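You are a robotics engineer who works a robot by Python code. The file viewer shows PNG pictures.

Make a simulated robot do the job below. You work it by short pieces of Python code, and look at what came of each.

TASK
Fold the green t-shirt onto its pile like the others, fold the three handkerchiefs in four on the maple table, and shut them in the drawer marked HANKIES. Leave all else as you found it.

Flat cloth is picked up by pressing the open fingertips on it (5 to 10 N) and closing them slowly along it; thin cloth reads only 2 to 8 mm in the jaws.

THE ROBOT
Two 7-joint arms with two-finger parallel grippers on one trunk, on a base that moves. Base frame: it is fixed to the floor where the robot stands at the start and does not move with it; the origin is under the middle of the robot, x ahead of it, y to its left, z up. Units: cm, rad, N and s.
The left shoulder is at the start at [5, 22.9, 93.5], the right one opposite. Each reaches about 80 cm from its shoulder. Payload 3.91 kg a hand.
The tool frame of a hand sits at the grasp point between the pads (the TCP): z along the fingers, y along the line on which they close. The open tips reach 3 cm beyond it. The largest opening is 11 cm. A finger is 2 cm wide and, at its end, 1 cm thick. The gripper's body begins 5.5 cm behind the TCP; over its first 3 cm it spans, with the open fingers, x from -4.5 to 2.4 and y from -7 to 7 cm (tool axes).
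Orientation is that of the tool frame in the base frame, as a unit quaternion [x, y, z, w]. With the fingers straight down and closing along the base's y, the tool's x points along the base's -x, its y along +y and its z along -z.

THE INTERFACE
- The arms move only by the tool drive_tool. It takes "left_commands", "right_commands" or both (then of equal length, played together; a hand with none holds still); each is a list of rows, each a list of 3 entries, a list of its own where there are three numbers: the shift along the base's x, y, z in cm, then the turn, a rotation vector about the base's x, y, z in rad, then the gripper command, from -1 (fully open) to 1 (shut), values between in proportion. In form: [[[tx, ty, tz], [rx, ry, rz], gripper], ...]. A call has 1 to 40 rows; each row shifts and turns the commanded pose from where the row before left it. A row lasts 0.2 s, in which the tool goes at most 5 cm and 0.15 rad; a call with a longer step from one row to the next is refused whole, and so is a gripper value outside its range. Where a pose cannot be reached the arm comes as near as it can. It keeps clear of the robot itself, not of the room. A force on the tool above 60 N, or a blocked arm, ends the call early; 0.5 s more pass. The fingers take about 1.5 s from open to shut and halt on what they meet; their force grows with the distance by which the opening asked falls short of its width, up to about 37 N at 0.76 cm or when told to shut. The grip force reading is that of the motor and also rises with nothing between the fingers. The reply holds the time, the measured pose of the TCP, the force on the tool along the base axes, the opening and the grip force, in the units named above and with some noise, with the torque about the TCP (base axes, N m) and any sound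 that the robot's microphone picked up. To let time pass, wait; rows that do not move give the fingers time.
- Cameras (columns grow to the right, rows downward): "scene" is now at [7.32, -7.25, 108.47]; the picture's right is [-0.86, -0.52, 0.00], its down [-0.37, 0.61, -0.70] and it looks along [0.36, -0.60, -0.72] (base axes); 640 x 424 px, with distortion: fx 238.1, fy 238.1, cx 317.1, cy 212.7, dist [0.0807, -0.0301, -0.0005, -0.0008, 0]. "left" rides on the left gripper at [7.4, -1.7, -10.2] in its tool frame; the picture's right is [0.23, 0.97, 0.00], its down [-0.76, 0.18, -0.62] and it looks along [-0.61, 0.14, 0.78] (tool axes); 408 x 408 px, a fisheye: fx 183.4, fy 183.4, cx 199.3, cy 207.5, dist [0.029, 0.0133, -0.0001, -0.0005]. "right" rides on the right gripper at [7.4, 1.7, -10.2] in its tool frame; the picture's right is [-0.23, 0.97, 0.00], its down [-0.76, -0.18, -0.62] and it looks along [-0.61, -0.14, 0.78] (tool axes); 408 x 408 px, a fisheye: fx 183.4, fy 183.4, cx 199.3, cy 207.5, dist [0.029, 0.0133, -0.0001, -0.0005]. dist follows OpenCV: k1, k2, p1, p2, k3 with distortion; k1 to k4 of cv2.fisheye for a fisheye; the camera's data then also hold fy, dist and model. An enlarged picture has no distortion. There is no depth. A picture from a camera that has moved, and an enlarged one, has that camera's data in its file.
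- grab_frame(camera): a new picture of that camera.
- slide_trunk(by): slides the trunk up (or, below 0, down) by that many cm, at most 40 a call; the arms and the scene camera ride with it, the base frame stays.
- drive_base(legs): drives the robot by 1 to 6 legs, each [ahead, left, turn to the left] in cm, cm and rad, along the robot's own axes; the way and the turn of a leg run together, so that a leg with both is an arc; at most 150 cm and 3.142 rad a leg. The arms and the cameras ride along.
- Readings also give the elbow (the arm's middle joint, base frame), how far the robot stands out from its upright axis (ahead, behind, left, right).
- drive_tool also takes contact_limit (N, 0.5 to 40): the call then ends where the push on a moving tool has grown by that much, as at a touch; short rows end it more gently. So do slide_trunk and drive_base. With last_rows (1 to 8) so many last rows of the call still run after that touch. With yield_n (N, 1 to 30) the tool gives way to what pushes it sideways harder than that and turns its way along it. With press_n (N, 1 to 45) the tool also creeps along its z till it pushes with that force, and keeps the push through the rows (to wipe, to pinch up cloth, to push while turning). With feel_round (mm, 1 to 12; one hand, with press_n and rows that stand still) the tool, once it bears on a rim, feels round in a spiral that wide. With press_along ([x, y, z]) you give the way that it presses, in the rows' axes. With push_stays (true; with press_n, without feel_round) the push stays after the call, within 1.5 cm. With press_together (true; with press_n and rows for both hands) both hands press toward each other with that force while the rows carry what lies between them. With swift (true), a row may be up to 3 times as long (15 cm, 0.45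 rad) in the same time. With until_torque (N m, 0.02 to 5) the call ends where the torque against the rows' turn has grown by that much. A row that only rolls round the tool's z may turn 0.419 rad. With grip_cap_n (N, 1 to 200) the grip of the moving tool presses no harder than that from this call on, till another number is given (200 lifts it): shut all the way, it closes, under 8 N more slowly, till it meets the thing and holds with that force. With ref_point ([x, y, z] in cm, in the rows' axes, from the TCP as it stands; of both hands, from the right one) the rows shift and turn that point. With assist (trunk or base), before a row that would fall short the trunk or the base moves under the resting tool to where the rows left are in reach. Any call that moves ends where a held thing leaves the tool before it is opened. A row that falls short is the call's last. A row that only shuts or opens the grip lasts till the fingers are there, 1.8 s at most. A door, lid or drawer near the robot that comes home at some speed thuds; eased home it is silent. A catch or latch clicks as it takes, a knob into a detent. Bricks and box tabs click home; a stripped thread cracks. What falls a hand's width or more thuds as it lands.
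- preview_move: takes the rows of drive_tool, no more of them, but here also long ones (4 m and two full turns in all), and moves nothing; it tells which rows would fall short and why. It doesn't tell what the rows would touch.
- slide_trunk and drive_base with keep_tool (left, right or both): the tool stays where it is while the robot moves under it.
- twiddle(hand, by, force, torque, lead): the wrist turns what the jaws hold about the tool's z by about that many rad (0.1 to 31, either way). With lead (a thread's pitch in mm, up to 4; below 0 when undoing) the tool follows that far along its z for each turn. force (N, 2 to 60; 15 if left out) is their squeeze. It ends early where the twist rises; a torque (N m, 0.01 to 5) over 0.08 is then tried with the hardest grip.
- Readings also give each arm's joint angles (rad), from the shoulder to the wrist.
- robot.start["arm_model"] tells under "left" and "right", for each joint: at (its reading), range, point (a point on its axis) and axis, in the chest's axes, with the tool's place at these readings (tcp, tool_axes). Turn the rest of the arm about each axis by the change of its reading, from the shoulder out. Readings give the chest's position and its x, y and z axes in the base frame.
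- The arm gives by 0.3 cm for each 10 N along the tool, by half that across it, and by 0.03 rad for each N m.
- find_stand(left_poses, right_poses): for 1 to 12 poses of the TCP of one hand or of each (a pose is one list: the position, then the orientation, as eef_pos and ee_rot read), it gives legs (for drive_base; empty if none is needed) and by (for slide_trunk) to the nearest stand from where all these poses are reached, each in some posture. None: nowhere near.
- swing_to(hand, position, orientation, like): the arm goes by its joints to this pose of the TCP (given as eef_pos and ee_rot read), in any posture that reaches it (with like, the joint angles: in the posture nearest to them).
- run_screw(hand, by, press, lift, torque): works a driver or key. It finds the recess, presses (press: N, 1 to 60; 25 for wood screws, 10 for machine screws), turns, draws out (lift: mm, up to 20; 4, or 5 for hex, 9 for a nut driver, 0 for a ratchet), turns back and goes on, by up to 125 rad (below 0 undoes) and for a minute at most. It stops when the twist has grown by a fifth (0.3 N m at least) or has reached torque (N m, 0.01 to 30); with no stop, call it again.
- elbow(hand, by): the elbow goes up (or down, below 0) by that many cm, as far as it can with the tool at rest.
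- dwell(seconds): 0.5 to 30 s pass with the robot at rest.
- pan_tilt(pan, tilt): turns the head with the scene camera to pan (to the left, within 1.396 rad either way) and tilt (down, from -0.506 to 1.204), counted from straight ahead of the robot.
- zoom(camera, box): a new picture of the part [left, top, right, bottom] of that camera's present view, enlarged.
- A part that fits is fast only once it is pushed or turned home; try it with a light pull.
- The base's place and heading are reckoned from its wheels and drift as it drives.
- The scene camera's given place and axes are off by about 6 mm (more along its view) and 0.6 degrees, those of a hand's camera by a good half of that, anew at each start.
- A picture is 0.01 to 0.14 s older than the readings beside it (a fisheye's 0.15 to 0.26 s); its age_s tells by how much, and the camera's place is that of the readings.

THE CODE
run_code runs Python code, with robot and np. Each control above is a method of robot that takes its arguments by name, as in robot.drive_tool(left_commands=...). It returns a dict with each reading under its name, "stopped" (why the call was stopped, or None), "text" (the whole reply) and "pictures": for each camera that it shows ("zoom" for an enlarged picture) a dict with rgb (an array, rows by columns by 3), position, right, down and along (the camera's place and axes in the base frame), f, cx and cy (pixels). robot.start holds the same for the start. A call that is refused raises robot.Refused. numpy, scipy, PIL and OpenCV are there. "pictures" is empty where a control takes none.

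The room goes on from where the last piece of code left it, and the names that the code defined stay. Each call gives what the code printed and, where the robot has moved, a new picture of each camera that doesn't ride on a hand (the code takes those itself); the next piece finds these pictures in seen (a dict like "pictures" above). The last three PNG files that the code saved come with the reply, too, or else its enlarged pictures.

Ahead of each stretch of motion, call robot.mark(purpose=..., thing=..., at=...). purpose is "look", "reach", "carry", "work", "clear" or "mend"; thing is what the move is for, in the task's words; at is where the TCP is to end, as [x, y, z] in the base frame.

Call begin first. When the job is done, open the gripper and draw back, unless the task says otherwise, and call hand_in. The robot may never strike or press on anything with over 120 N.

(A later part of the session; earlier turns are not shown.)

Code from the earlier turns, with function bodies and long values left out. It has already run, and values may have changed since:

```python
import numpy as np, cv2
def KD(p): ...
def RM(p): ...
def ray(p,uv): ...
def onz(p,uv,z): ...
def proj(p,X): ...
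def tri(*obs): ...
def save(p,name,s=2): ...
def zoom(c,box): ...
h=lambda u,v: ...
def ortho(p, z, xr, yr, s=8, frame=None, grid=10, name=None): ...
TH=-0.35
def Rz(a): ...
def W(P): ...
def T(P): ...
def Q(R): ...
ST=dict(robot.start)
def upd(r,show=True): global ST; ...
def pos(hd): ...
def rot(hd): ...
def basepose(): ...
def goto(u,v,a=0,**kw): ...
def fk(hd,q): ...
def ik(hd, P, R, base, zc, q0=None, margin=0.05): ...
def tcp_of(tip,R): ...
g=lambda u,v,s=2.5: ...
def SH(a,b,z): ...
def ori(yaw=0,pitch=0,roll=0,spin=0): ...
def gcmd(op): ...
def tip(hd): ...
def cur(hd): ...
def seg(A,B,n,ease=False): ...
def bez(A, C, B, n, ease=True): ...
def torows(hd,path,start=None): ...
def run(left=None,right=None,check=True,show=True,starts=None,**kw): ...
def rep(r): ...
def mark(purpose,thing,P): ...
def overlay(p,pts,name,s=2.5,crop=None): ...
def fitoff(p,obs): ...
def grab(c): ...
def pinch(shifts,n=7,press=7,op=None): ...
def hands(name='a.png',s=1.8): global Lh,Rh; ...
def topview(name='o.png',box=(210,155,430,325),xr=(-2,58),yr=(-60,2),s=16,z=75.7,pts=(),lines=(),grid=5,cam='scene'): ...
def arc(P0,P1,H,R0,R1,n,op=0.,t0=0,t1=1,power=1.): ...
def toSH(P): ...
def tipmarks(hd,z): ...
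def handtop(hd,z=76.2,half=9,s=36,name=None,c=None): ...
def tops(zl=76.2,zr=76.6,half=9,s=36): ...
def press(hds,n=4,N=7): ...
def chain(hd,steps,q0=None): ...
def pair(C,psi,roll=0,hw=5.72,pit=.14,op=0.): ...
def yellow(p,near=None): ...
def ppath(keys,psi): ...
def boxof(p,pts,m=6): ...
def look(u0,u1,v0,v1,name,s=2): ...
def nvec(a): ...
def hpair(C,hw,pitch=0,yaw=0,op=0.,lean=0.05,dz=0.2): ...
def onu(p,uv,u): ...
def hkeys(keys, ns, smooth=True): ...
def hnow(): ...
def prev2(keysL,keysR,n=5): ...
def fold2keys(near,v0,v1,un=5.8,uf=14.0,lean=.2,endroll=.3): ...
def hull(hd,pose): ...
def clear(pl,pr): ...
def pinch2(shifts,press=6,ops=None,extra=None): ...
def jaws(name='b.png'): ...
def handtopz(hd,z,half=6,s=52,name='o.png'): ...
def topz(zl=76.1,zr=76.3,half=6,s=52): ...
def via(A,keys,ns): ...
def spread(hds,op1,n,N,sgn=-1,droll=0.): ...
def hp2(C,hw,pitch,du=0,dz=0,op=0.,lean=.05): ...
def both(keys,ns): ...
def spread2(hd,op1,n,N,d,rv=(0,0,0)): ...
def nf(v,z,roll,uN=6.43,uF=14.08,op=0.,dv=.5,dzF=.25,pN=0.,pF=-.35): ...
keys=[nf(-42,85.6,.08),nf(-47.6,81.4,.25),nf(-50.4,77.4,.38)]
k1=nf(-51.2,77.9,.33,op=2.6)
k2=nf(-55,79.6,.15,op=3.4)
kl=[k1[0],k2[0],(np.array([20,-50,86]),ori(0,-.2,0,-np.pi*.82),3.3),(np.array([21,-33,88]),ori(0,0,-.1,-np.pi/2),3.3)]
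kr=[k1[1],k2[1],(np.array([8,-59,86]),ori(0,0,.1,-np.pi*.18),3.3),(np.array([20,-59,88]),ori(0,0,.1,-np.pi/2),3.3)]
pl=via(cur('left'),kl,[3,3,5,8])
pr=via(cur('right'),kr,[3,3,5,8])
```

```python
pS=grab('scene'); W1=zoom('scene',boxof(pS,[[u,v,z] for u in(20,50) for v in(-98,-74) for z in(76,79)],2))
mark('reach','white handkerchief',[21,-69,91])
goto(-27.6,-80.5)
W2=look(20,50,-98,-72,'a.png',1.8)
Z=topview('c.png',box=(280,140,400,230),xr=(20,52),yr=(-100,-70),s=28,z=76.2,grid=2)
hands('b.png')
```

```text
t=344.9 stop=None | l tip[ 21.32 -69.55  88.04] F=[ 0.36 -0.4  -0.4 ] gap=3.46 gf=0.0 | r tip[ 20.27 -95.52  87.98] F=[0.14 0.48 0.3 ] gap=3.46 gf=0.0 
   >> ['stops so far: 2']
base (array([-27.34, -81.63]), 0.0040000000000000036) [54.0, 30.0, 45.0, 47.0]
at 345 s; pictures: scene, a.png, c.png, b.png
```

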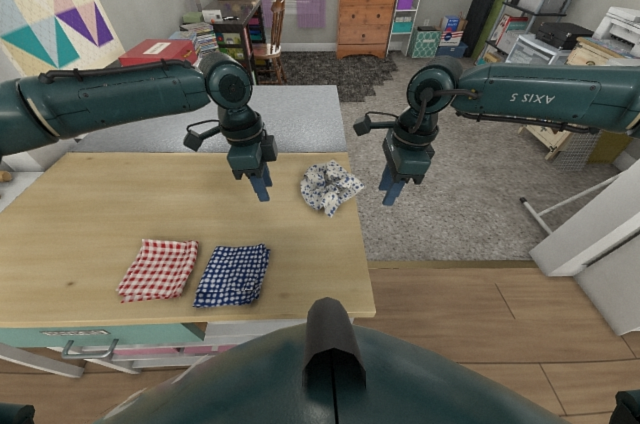

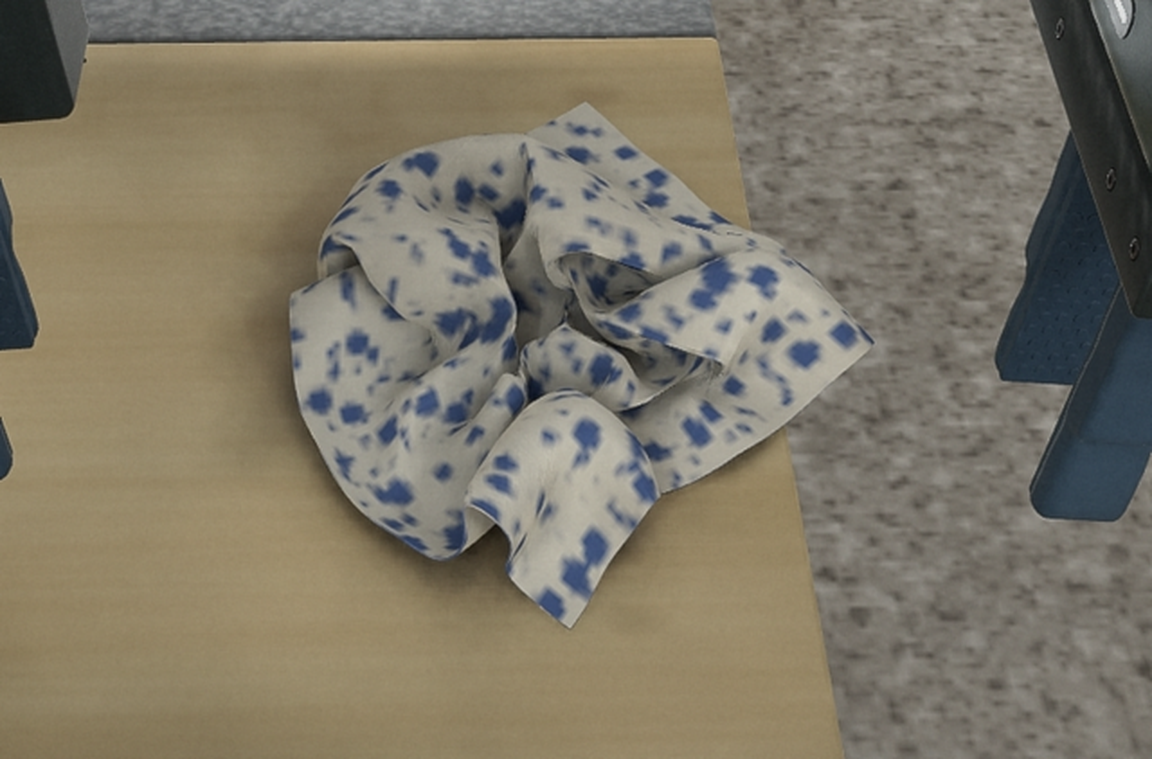

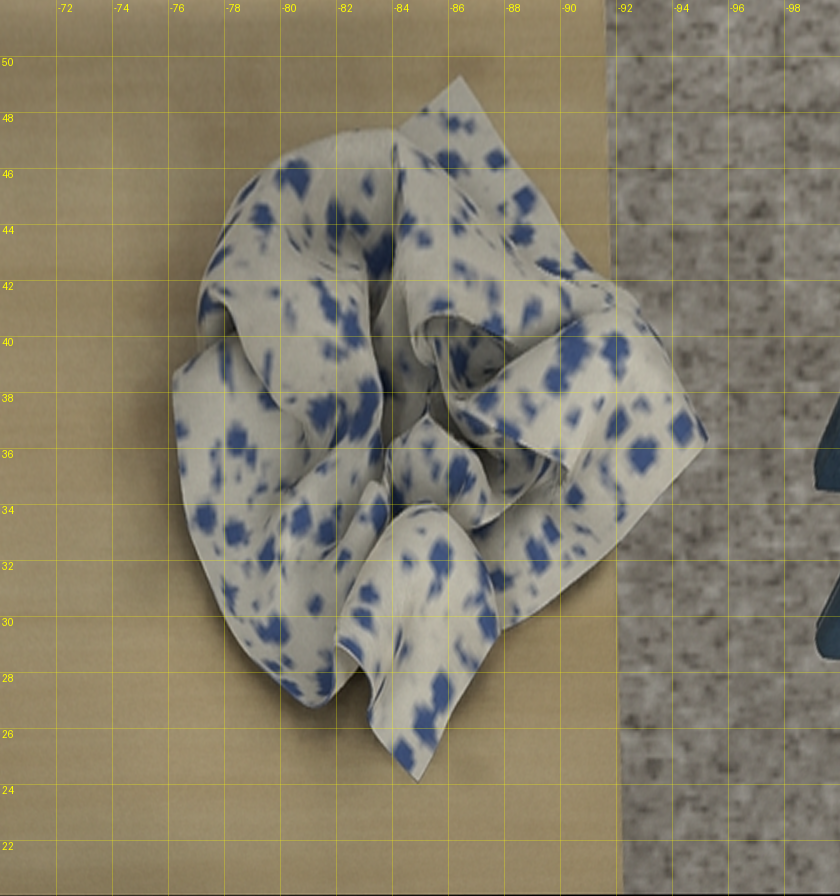

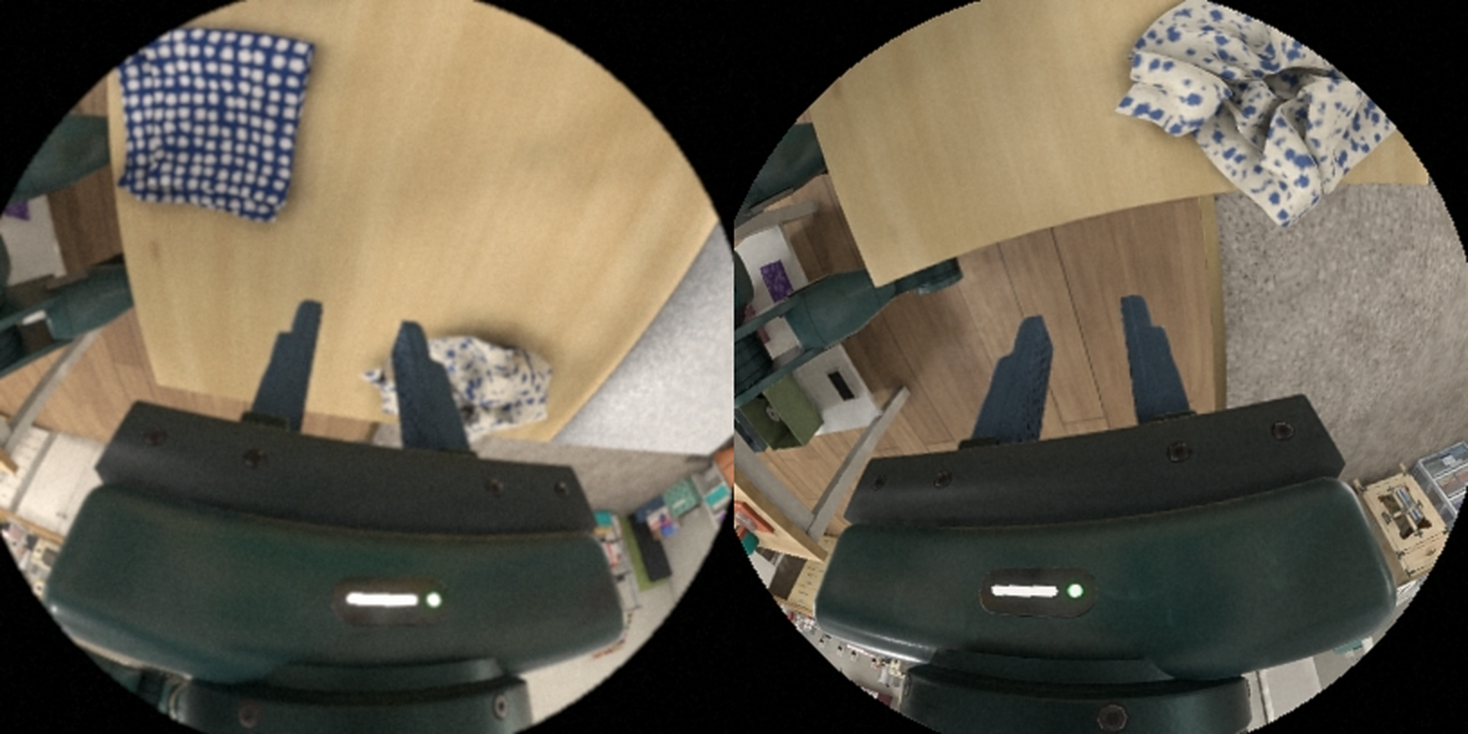

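```python
for a,b in [((560,610),(570,628)),((724,352),(874,343)),((334,123),(584,102)),((191,296),(290,294))]:
    X,e=tri((W1,g(*a,1.8)),(W2,g(*b,1.8))); print(T(X),e)
mark('reach','white handkerchief',[25.3,-84,80.5])
RLh=ori(0,-.02,-.03,-np.pi/2)
pl=bez(cur('left'),[[24,-80,85]],(np.array([25.2,-84.0,78.3]),RLh,3.4),7)
pr=seg(cur('right'),(np.array([25,-103,87]),ori(0,0,.15,-np.pi/2),3.3),7,True)
print(clear(pl,pr))
r=run(pl,pr)
a=handtopz('left',76.2,6,60,'o.png')
```

```text
[ 24.71 -85.    75.5 ] [0.01, 0.01]
[ 36.28 -95.32  76.07] [0.09, 0.09]
[ 49.99 -86.46  75.69] [0.02, 0.02]
[ 37.15 -76.32  77.63] [0.09, 0.09]
[13.2, 11.7, 10.1, 8.6, 7.7, 7.4, 7.1]
t=346.8 stop=None | l tip[ 25.19 -84.02  78.28] F=[ 0.14 -0.38 -0.4 ] gap=3.46 gf=0.1 | r tip[  24.99 -103.08   87.01] F=[-0.31  0.85 -0.2 ] gap=3.46 gf=0.1 
   >> ['stops so far: 2']
at 347 s; pictures: scene, o.png
```

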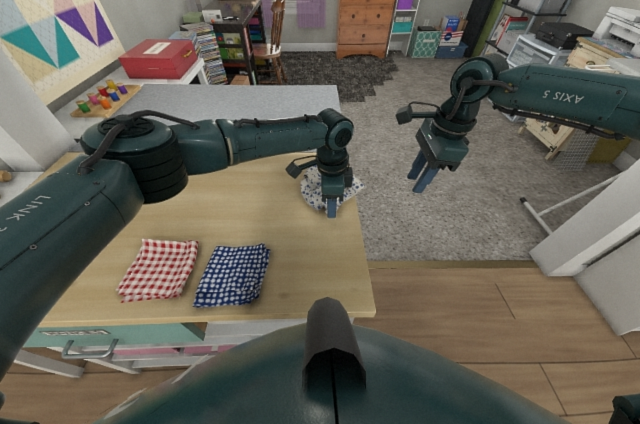

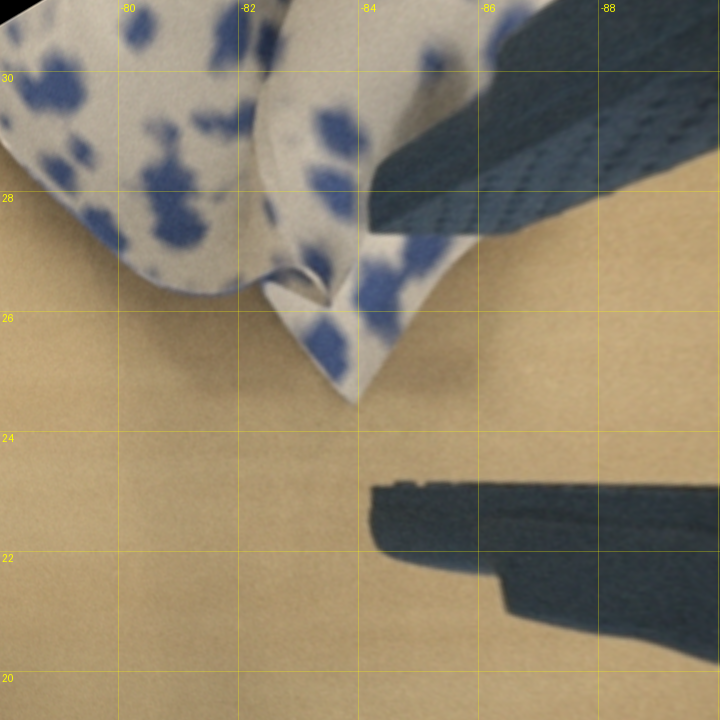

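```python
run(seg(cur('left'),(np.array([25.0,-84.45,76.15]),RLh,3.4),2))
press(['left'],3,7)
mark('work','white handkerchief',[21.5,-73,82])
pinch({'left':[1.55,0,0]},n=6,press=7)
Lz=zoom('left',[150,130,250,230]); save(Lz,'b.png',1.5)
if ST['left_finger_gap']<.5:
    pl=bez(cur('left'),[[25.5,-83,80]],(np.array([21.5,-72,79]),ori(0,0,-.05,-np.pi/2),0.),7)
    r=run(pl)
    Z=topview('c.png',box=(260,140,400,250),xr=(14,50),yr=(-98,-64),s=26,z=76.2,grid=2)
```

```text
t=347.5 stop=None | l tip[ 24.98 -84.47  76.19] F=[ 0.42 -0.27 -0.2 ] gap=3.46 gf=0.1 | r tip[  25.   -103.07   87.02] F=[-0.21  0.88 -0.3 ] gap=3.46 gf=0.0 
   >> ['stops so far: 2']
t=348.3 stop=None | l tip[ 25.05 -84.49  76.06] F=[-1.13  0.76  8.7 ] gap=3.43 gf=0.2 | r tip[  24.91 -103.05   87.09] F=[-0.27  0.75 -0.2 ] gap=3.46 gf=0.0 
   >> ['stops so far: 2']
t=350.1 stop=None | l tip[ 26.48 -84.5   76.04] F=[-1.71  0.01  7.4 ] gap=0.0 gf=29.0 | r tip[  24.93 -103.05   87.08] F=[-0.18  0.79  0.  ] gap=3.46 gf=0.1 
   >> ['stops so far: 2']
t=352.0 stop=None | l tip[ 21.55 -71.99  78.69] F=[ 0.43 -0.59 -0.5 ] gap=0.0 gf=29.1 | r tip[  24.97 -103.08   87.04] F=[ 0.14  0.48 -0.2 ] gap=3.46 gf=0.0 
   >> ['stops so far: 2']
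at 352 s; pictures: scene, b.png, c.png
```

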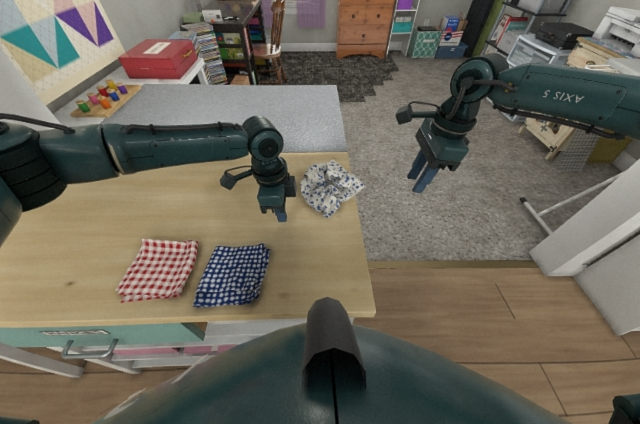

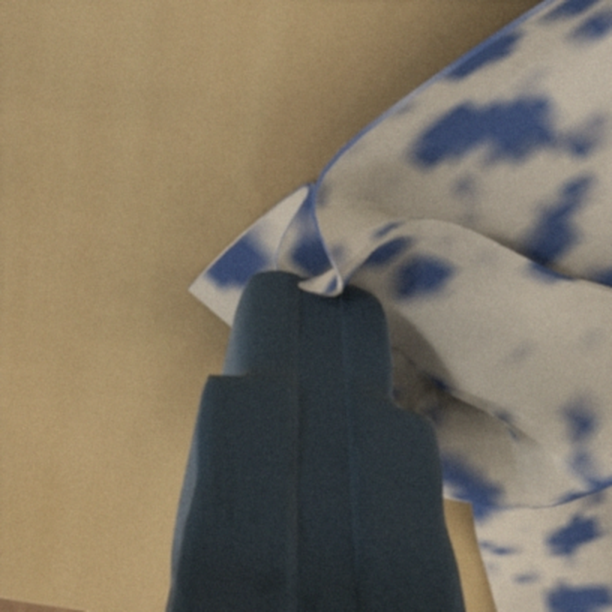

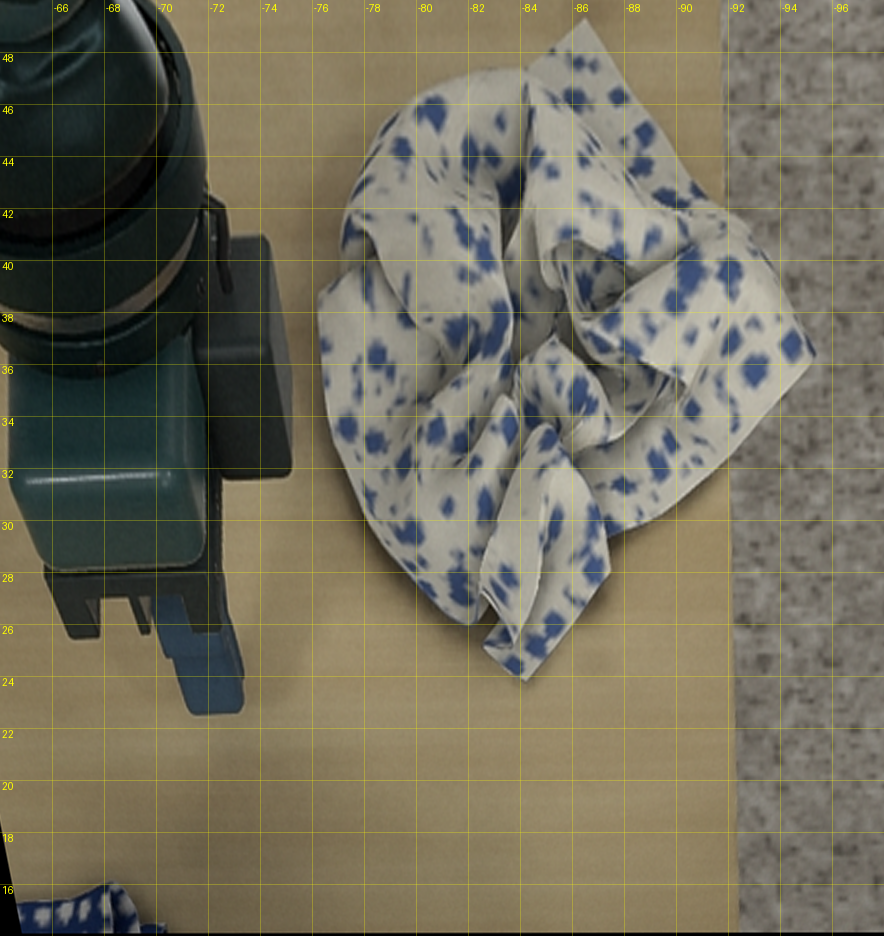

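```python
mark('mend','white handkerchief',[25,-84,80.8])
RLh=ori(0,.02,0,-np.pi/2)
pl=bez(cur('left'),[[22,-81,81]],(np.array([24.9,-83.8,78.3]),RLh,3.6),7)
r=run(pl)
a=handtopz('left',76.1,6,60,'o.png')
Lz=zoom('left',[150,120,260,230]); save(Lz,'b.png',1.8)
```

```text
t=353.8 stop=None | l tip[ 24.9  -83.78  78.29] F=[ 0.43 -0.59 -0.4 ] gap=3.66 gf=0.0 | r tip[  24.96 -103.07   87.04] F=[ 0.24  0.51 -0.2 ] gap=3.46 gf=0.1 
   >> ['stops so far: 2']
at 354 s; pictures: scene, o.png, b.png
```

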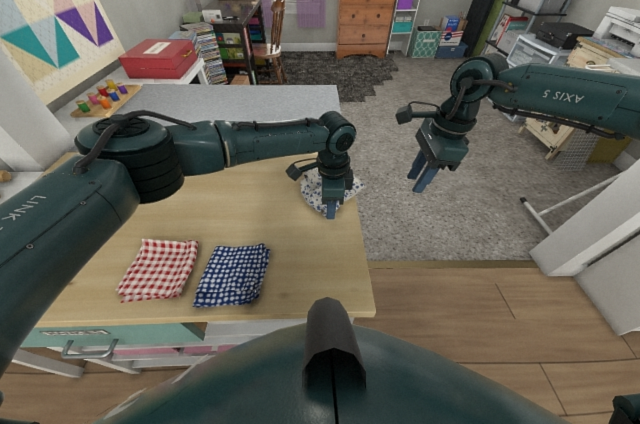

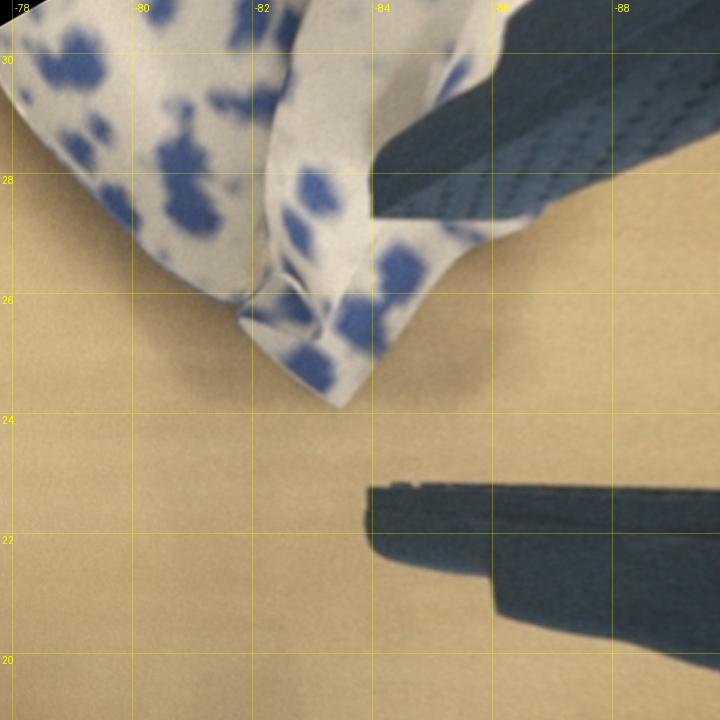

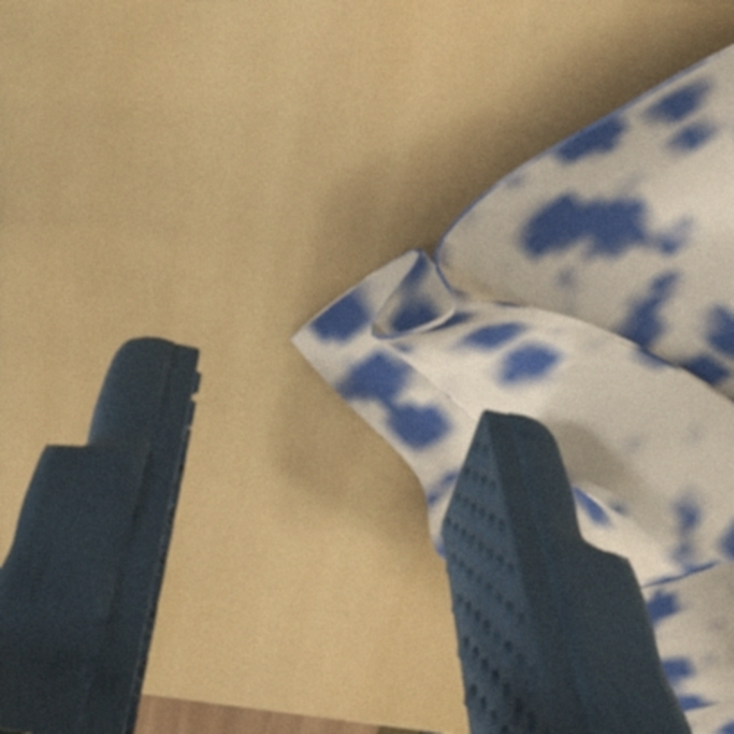

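```python
RLh=ori(-.62,.01,0,-np.pi/2)
def bal(hd,F0,T0):
    F=np.array(ST[hd+'_contact_force'])-F0; Tq=np.array(ST[hd+'_wrist_torque'])-T0; R=rot(hd)
    Tt=Tq*100-np.cross(3*R[:,2],F)  # about the tip
    c=np.cross([0,0,1.],Tt)/max(F[2],.5)   # centre of pressure, base axes
    return round(float(F[2]),1), np.round(Rz(TH).T@c,2)[:2]
r=run(via(cur('left'),[(np.array([25.05,-83.7,77.6]),RLh,3.4),(np.array([25.1,-83.65,76.3]),RLh,3.4)],[5,1]))
F0,T0=np.array(ST['left_contact_force']),np.array(ST['left_wrist_torque'])
press(['left'],3,8)
print(bal('left',F0,T0))
a=handtopz('left',76.1,6,60,'o.png')
```

```text
t=355.4 stop=None | l tip[ 25.11 -83.65  76.27] F=[ 0.27 -0.44 -0.7 ] gap=3.37 gf=0.1 | r tip[  24.98 -103.07   87.02] F=[ 0.33  0.55 -0.2 ] gap=3.46 gf=0.1 
   >> ['stops so far: 2']
t=356.2 stop=None | l tip[ 25.15 -83.67  75.92] F=[-2.29  1.61  9.5 ] gap=3.33 gf=0.0 | r tip[  24.93 -103.04   87.09] F=[ 0.17  0.7  -0.2 ] gap=3.46 gf=0.1 
   >> ['stops so far: 2']
(10.2, array([ 0.5 , -0.33]))
at 356 s; pictures: scene, o.png
```

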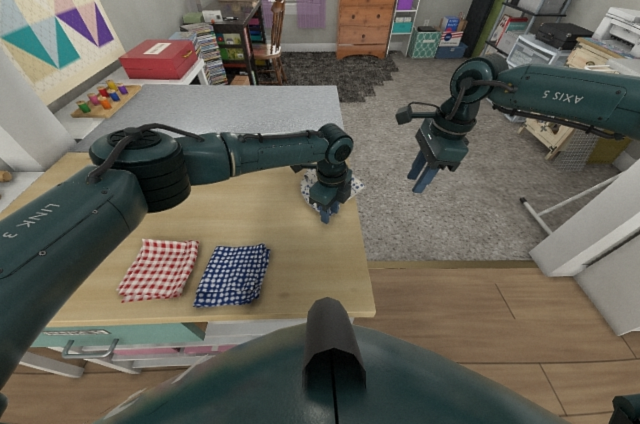

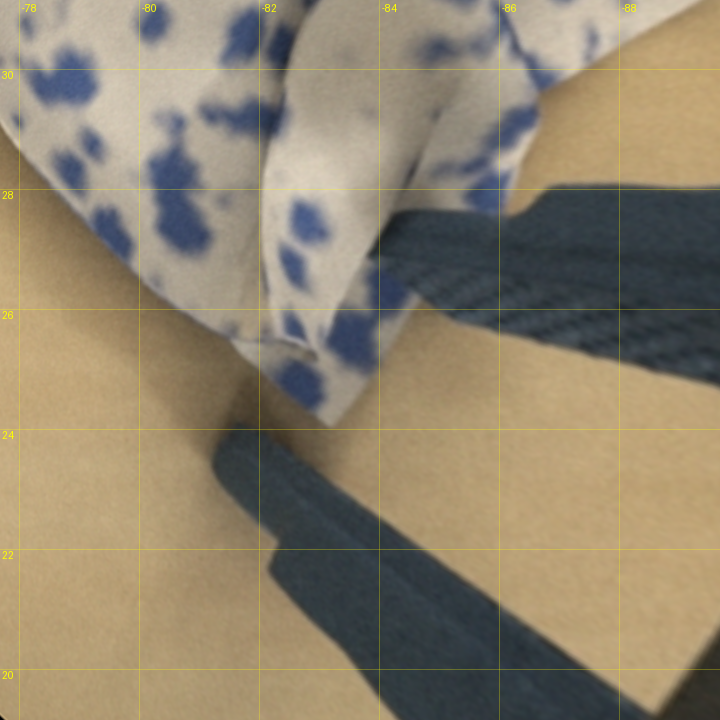

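```python
mark('work','white handkerchief',[26.4,-84.6,79])
pinch({'left':[1.55*.814,-1.55*.581,0]},n=6,press=8)
Lz=zoom('left',[150,130,250,230]); save(Lz,'b.png',1.5)
if .05<ST['left_finger_gap']<.5:
    mark('work','white handkerchief',[21.5,-72,82])
    pl=bez(cur('left'),[[25.5,-83,80]],(np.array([21.5,-72,79]),ori(-.3,0,-.05,-np.pi/2),0.),7)
    r=run(pl)
    Z=topview('c.png',box=(260,140,400,250),xr=(14,50),yr=(-98,-64),s=26,z=76.2,grid=2)
```

```text
t=358.0 stop=None | l tip[ 26.36 -84.51  75.96] F=[-0.87  0.64  7.5 ] gap=0.2 gf=37.1 | r tip[  24.94 -103.05   87.07] F=[ 0.17  0.7  -0.2 ] gap=3.46 gf=0.1 
   >> ['stops so far: 2']
t=359.9 stop=None | l tip[ 21.5  -72.    78.56] F=[ 0.3  -0.53 -0.7 ] gap=0.2 gf=37.3 | r tip[  24.97 -103.07   87.02] F=[ 0.14  0.48 -0.1 ] gap=3.46 gf=0.0 
   >> ['stops so far: 2']
at 360 s; pictures: scene, b.png, c.png
```

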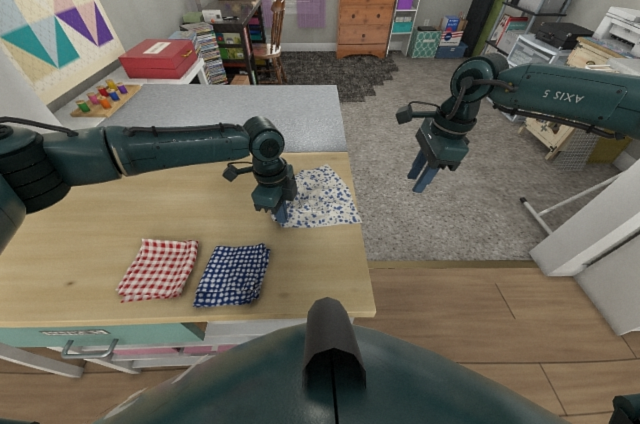

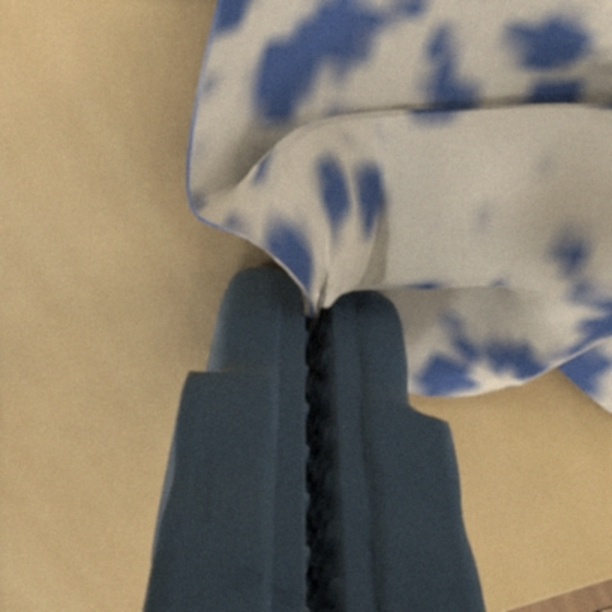

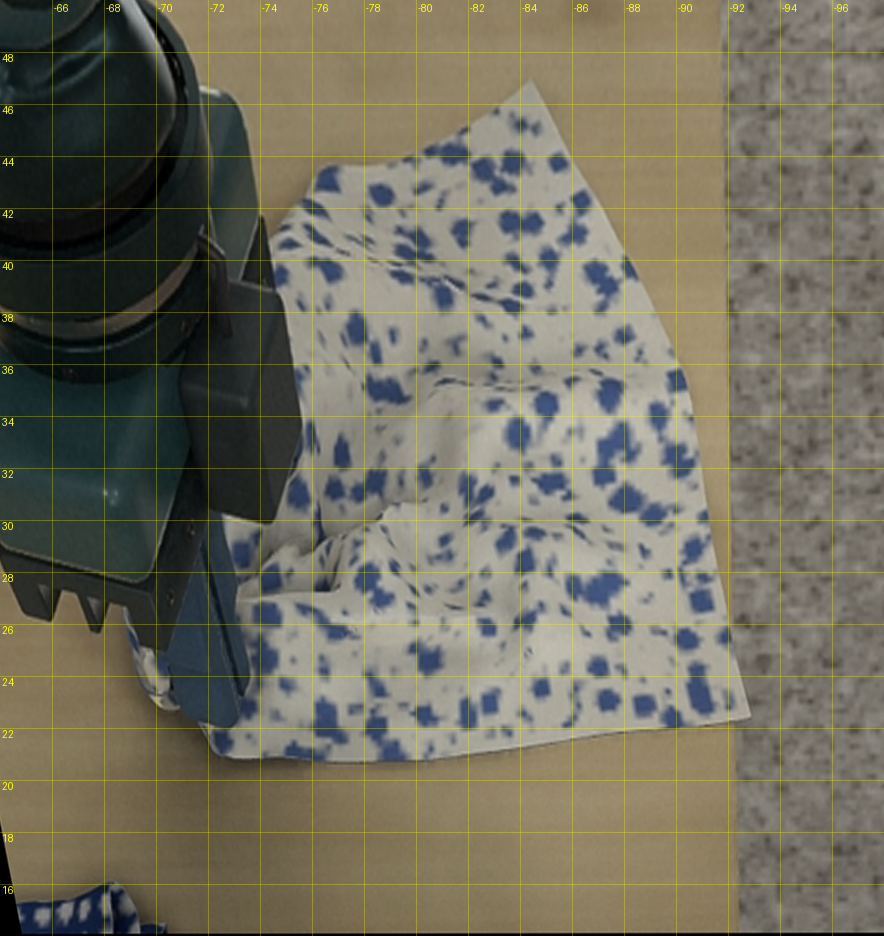

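```python
mark('reach','white handkerchief',[22.8,-86,82])
RRh=ori(0,.01,.02,-np.pi/2)
pl=seg(cur('left'),(np.array([21.7,-66.5,78.5]),ori(-.15,0,-.05,-np.pi/2),0.),8,True)
pr=bez(cur('right'),[[23,-90,85]],(np.array([22.8,-86.3,79]),RRh,3.4),8)
print(clear(pl,pr))
r=run(pl,pr)
a=handtopz('right',76.2,6,60,'o.png')
```

```text
[17.8, 15.5, 12.9, 10.6, 8.7, 7.4, 6.9, 6.5]
t=362.0 stop=None | l tip[ 21.71 -66.47  78.51] F=[ 0.33 -0.62 -0.5 ] gap=0.2 gf=36.8 | r tip[ 22.83 -86.27  78.98] F=[ 0.35 -0.09  0.1 ] gap=3.46 gf=0.0 
   >> ['stops so far: 2']
at 362 s; pictures: scene, o.png
```

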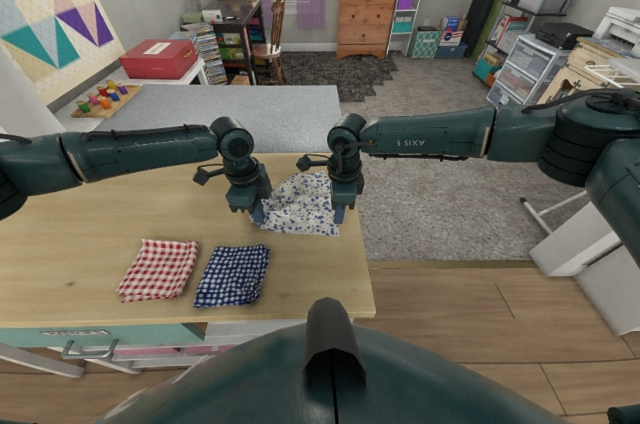

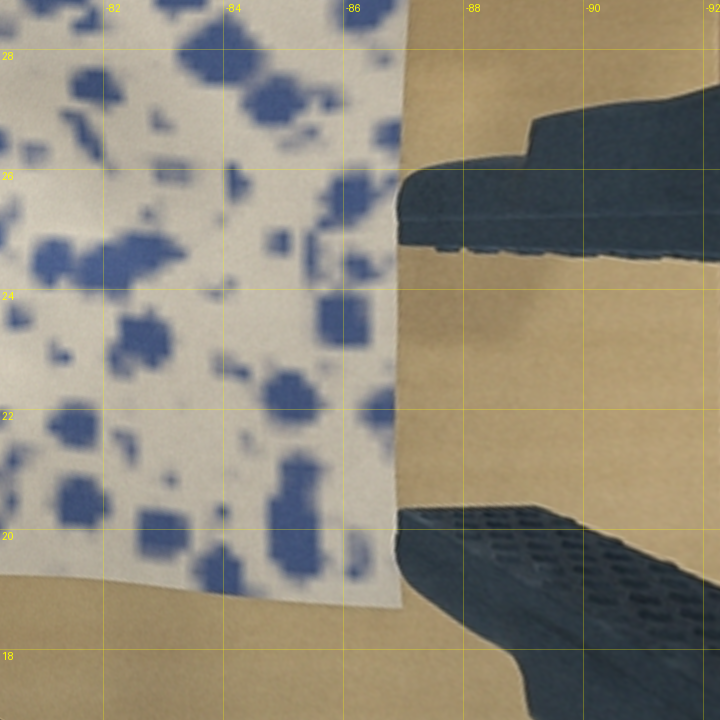

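```python
r=run(right=via(cur('right'),[(np.array([19.8,-85.8,77.6]),RRh,3.4),(np.array([19.45,-85.75,76.3]),RRh,3.4)],[3,1]))
F0,T0=np.array(ST['right_contact_force']),np.array(ST['right_wrist_torque'])
press(['right'],3,8)
print(bal('right',F0,T0))
mark('work','white handkerchief',[21,-85.8,79.2])
pinch({'right':[1.55,0,0]},n=6,press=8)
jaws()
```

```text
t=363.3 stop=None | l tip[ 21.71 -66.5   78.51] F=[ 0.39 -0.5  -0.6 ] gap=0.2 gf=36.9 | r tip[ 19.39 -85.76  76.28] F=[-0.16  0.15  0.  ] gap=3.46 gf=0.0 
   >> ['stops so far: 2']
t=364.0 stop=None | l tip[ 21.66 -66.51  78.57] F=[ 0.27 -0.75 -0.6 ] gap=0.2 gf=36.9 | r tip[ 19.42 -85.75  76.08] F=[-2.58 -1.69 10.8 ] gap=3.43 gf=0.0 
   >> ['stops so far: 2']
(10.8, array([ 0.51, -0.86]))
t=366.0 stop=None | l tip[ 21.67 -66.5   78.54] F=[ 0.39 -0.5  -0.6 ] gap=0.2 gf=36.3 | r tip[ 20.91 -85.66  76.18] F=[-2.05  0.95  7.1 ] gap=0.69 gf=6.7 
   >> ['stops so far: 2']
at 366 s; pictures: scene, b.png
```

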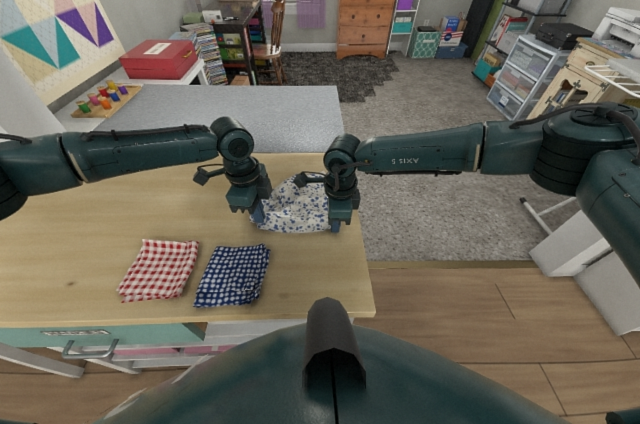

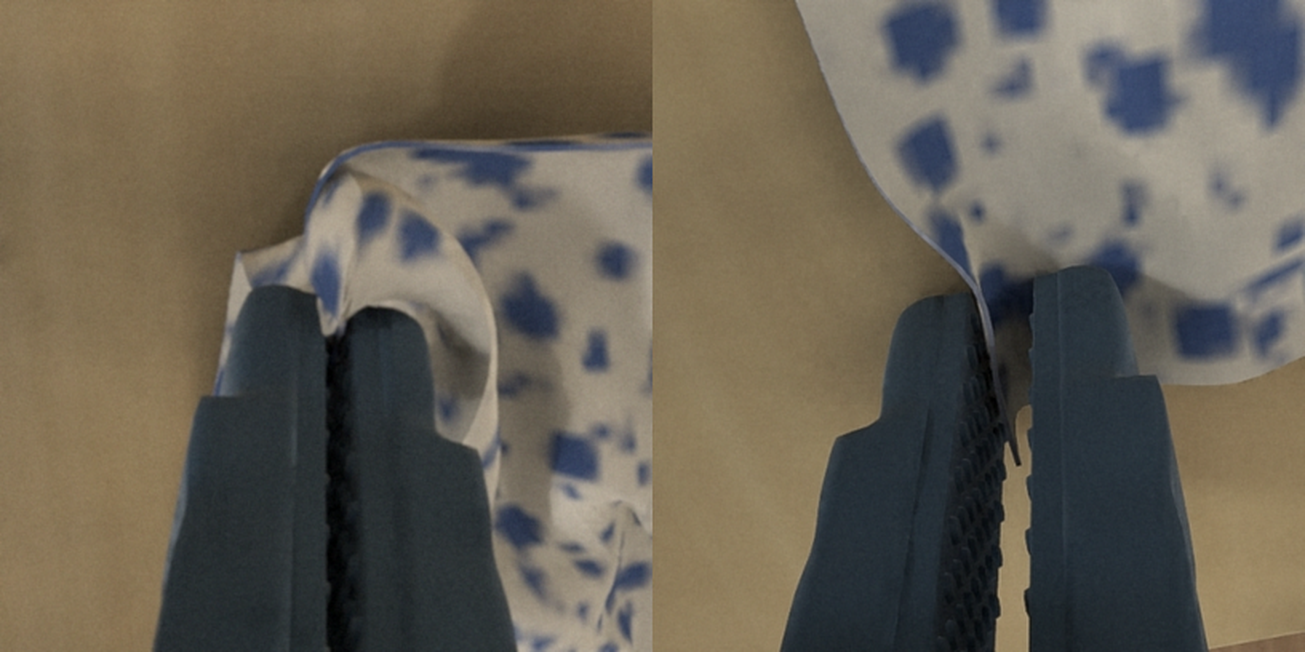

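```python
up=[0,0,.28]
r=upd(robot.drive_tool(right_commands=[[up,[0,0,0],gcmd(1.0)],[[0,0,0],[0,0,0],1],[[0,0,0],[0,0,0],1]]))
Rz_=zoom('right',[140,130,240,230]); save(Rz_,'b.png',1.5)
```

```text
t=366.8 stop=None | l tip[ 21.68 -66.51  78.54] F=[ 0.31 -0.85 -0.5 ] gap=0.2 gf=37.3 | r tip[ 20.93 -85.73  76.24] F=[-0.12  0.91  4.1 ] gap=0.17 gf=29.4 
   >> ['stops so far: 2']
at 367 s; pictures: scene, b.png
```

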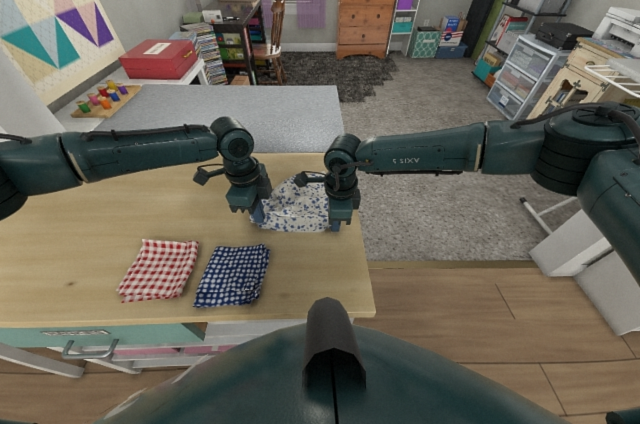

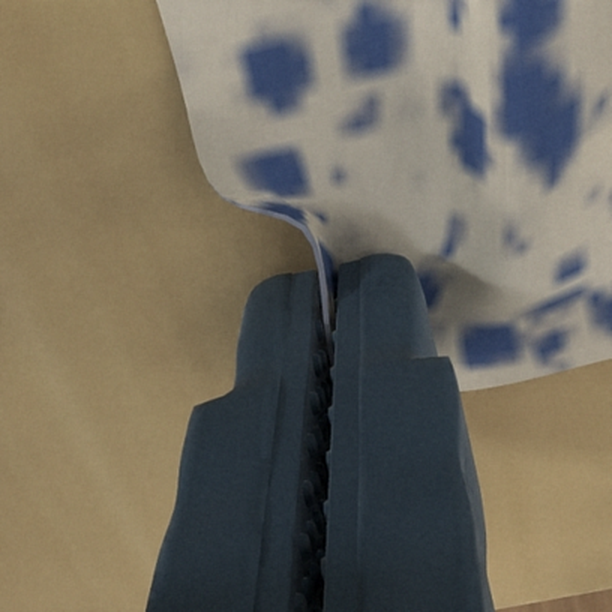

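```python
mark('carry','white handkerchief',[24,-77,107])
keys=[hp2([22,-76.3,83],9.75,0,.5,1.0),hp2([24,-77,104],10.1,0,0,0)]
pl,pr=both(keys,[3,6])
r=run(pl,pr)
Z=zoom('scene',[215,95,385,215]); save(Z,'a.png',2)
```

```text
t=369.2 stop=None | l tip[ 23.98 -66.94 103.98] F=[ 0.45 -1.54 -0.7 ] gap=0.2 gf=36.8 | r tip[ 23.99 -87.1  104.03] F=[-0.44  0.91 -0.5 ] gap=0.17 gf=29.4 
   >> ['stops so far: 2']
at 369 s; pictures: scene, a.png
```

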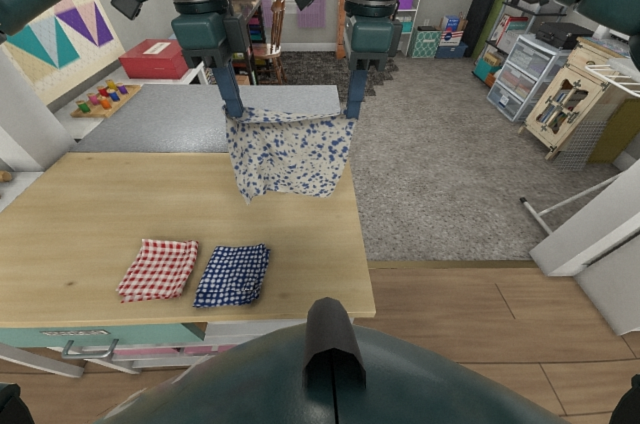

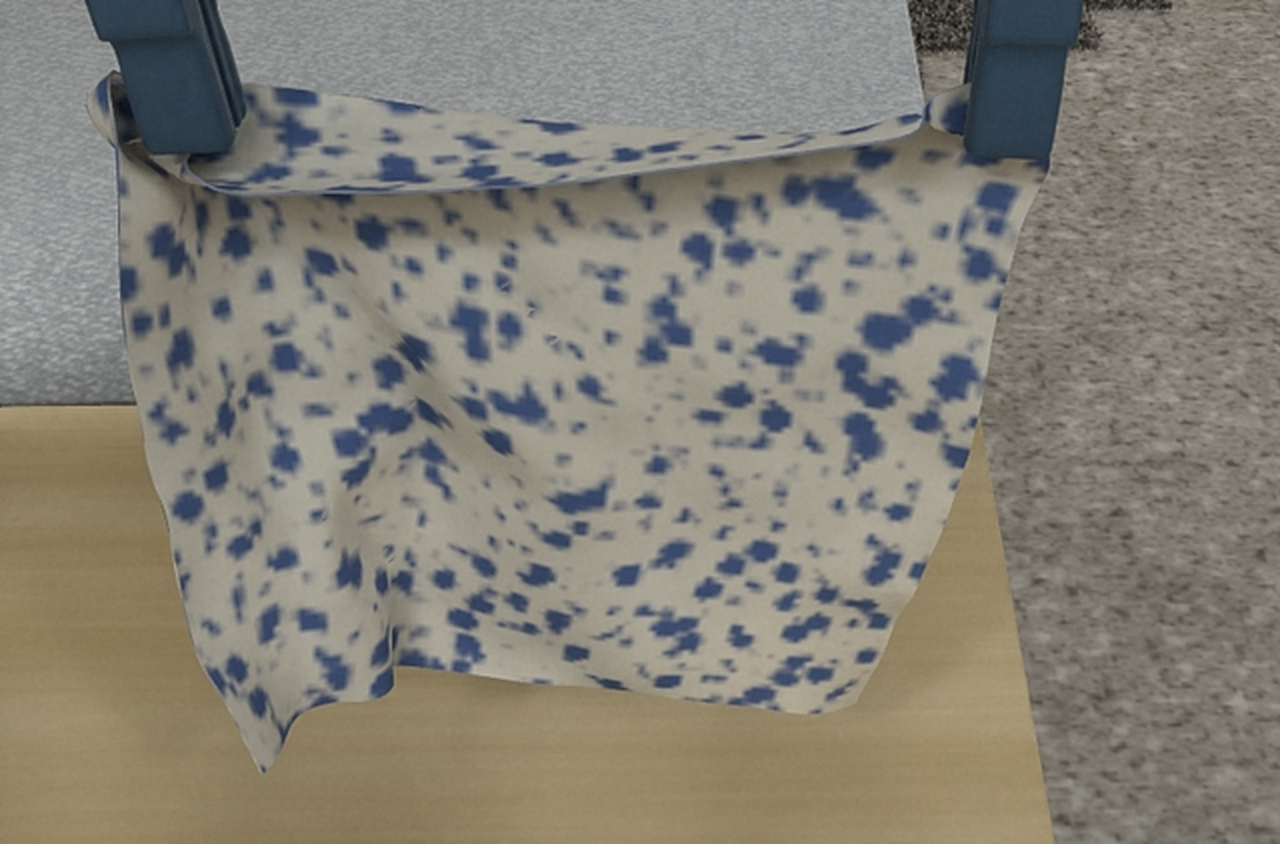

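```python
print(onu(Z,h(264,772),24),onu(Z,h(560,688),24),onu(Z,h(830,712),24))
mark('carry','white handkerchief',[24,-23,107])
goto(-27.6,-28.0)
hands('a.png')
```

```text
[[ 24.   -64.25  81.09]] [[ 24.   -74.79  85.11]] [[ 24.   -83.63  84.02]]
t=374.7 stop=None | l tip[ 23.93 -11.78 103.95] F=[ 0.22 -1.2  -0.5 ] gap=0.2 gf=36.4 | r tip[ 23.82 -31.93 104.02] F=[-0.1   1.45  0.2 ] gap=0.17 gf=29.5 
   >> ['stops so far: 2']
base (array([-27.31, -25.56]), -0.006000000000000005) [57.0, 30.0, 43.0, 36.0]
at 375 s; pictures: scene, a.png
```

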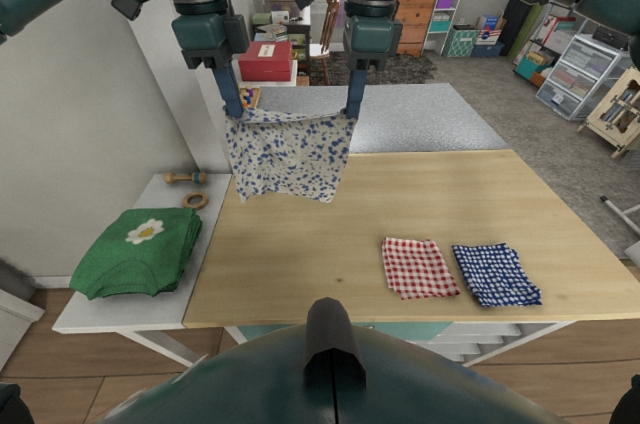

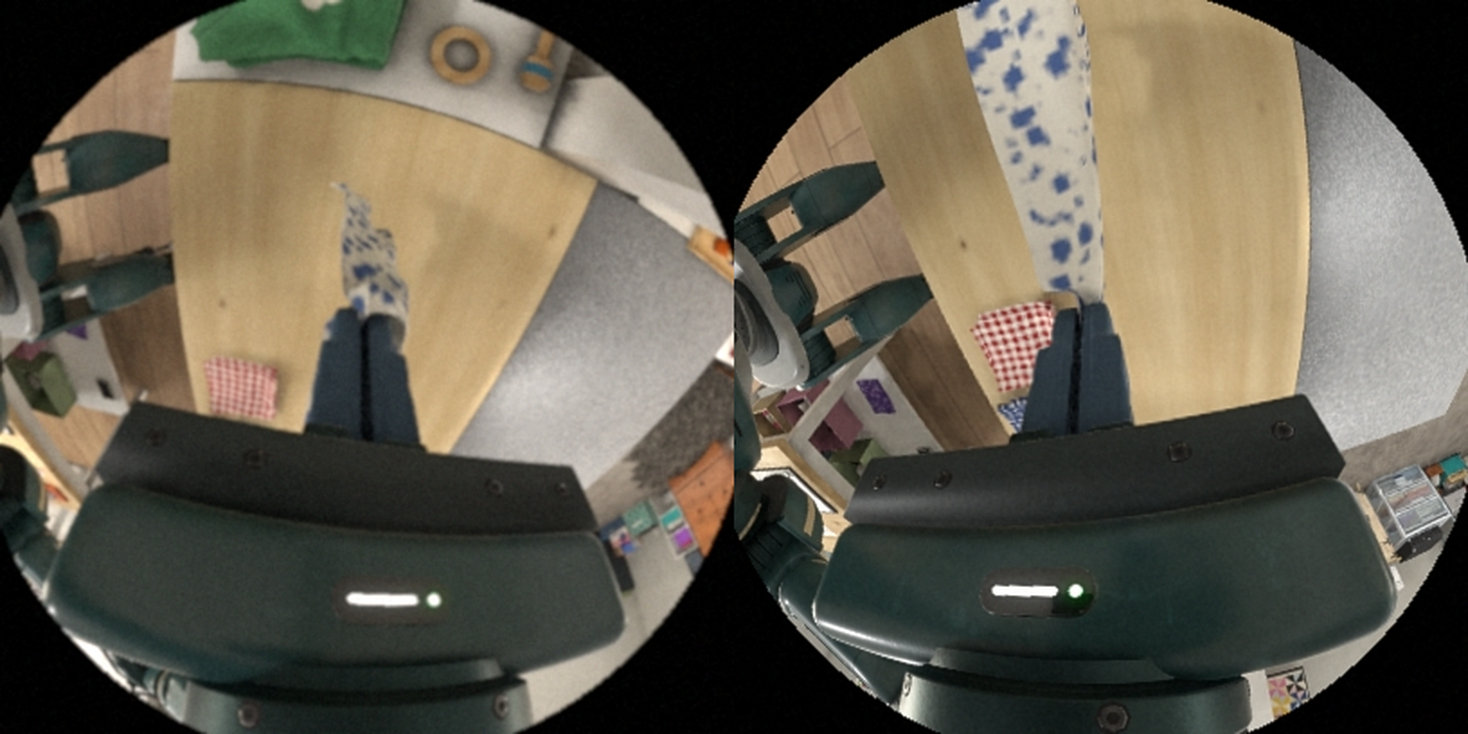

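```python
v=-22.3
keys=[hp2([-1.5,v,101],10.05,-.3),hp2([-3.3,v,95],10.05,-.3),hp2([9,v,92],10.05,-.33),hp2([21,v,84],10.05,-.38),hp2([26,v,77.6],10.05,-.4)]
pl,pr=both(keys,[9,3,6,6,4])
mark('work','white handkerchief',[27,-22.3,80.5])
r=run(pl,pr)
Z=topview('c.png',box=(230,160,400,325),xr=(-2,36),yr=(-42,-4),s=24,z=76.1,grid=2)
```

```text
t=381.0 stop=None | l tip[ 26.01 -12.3   77.64] F=[ 0.18 -0.79 -0.6 ] gap=0.2 gf=36.5 | r tip[ 25.96 -32.34  77.86] F=[-0.75  0.9   0.6 ] gap=0.17 gf=28.9 
   >> ['stops so far: 2']
at 381 s; pictures: scene, c.png
```

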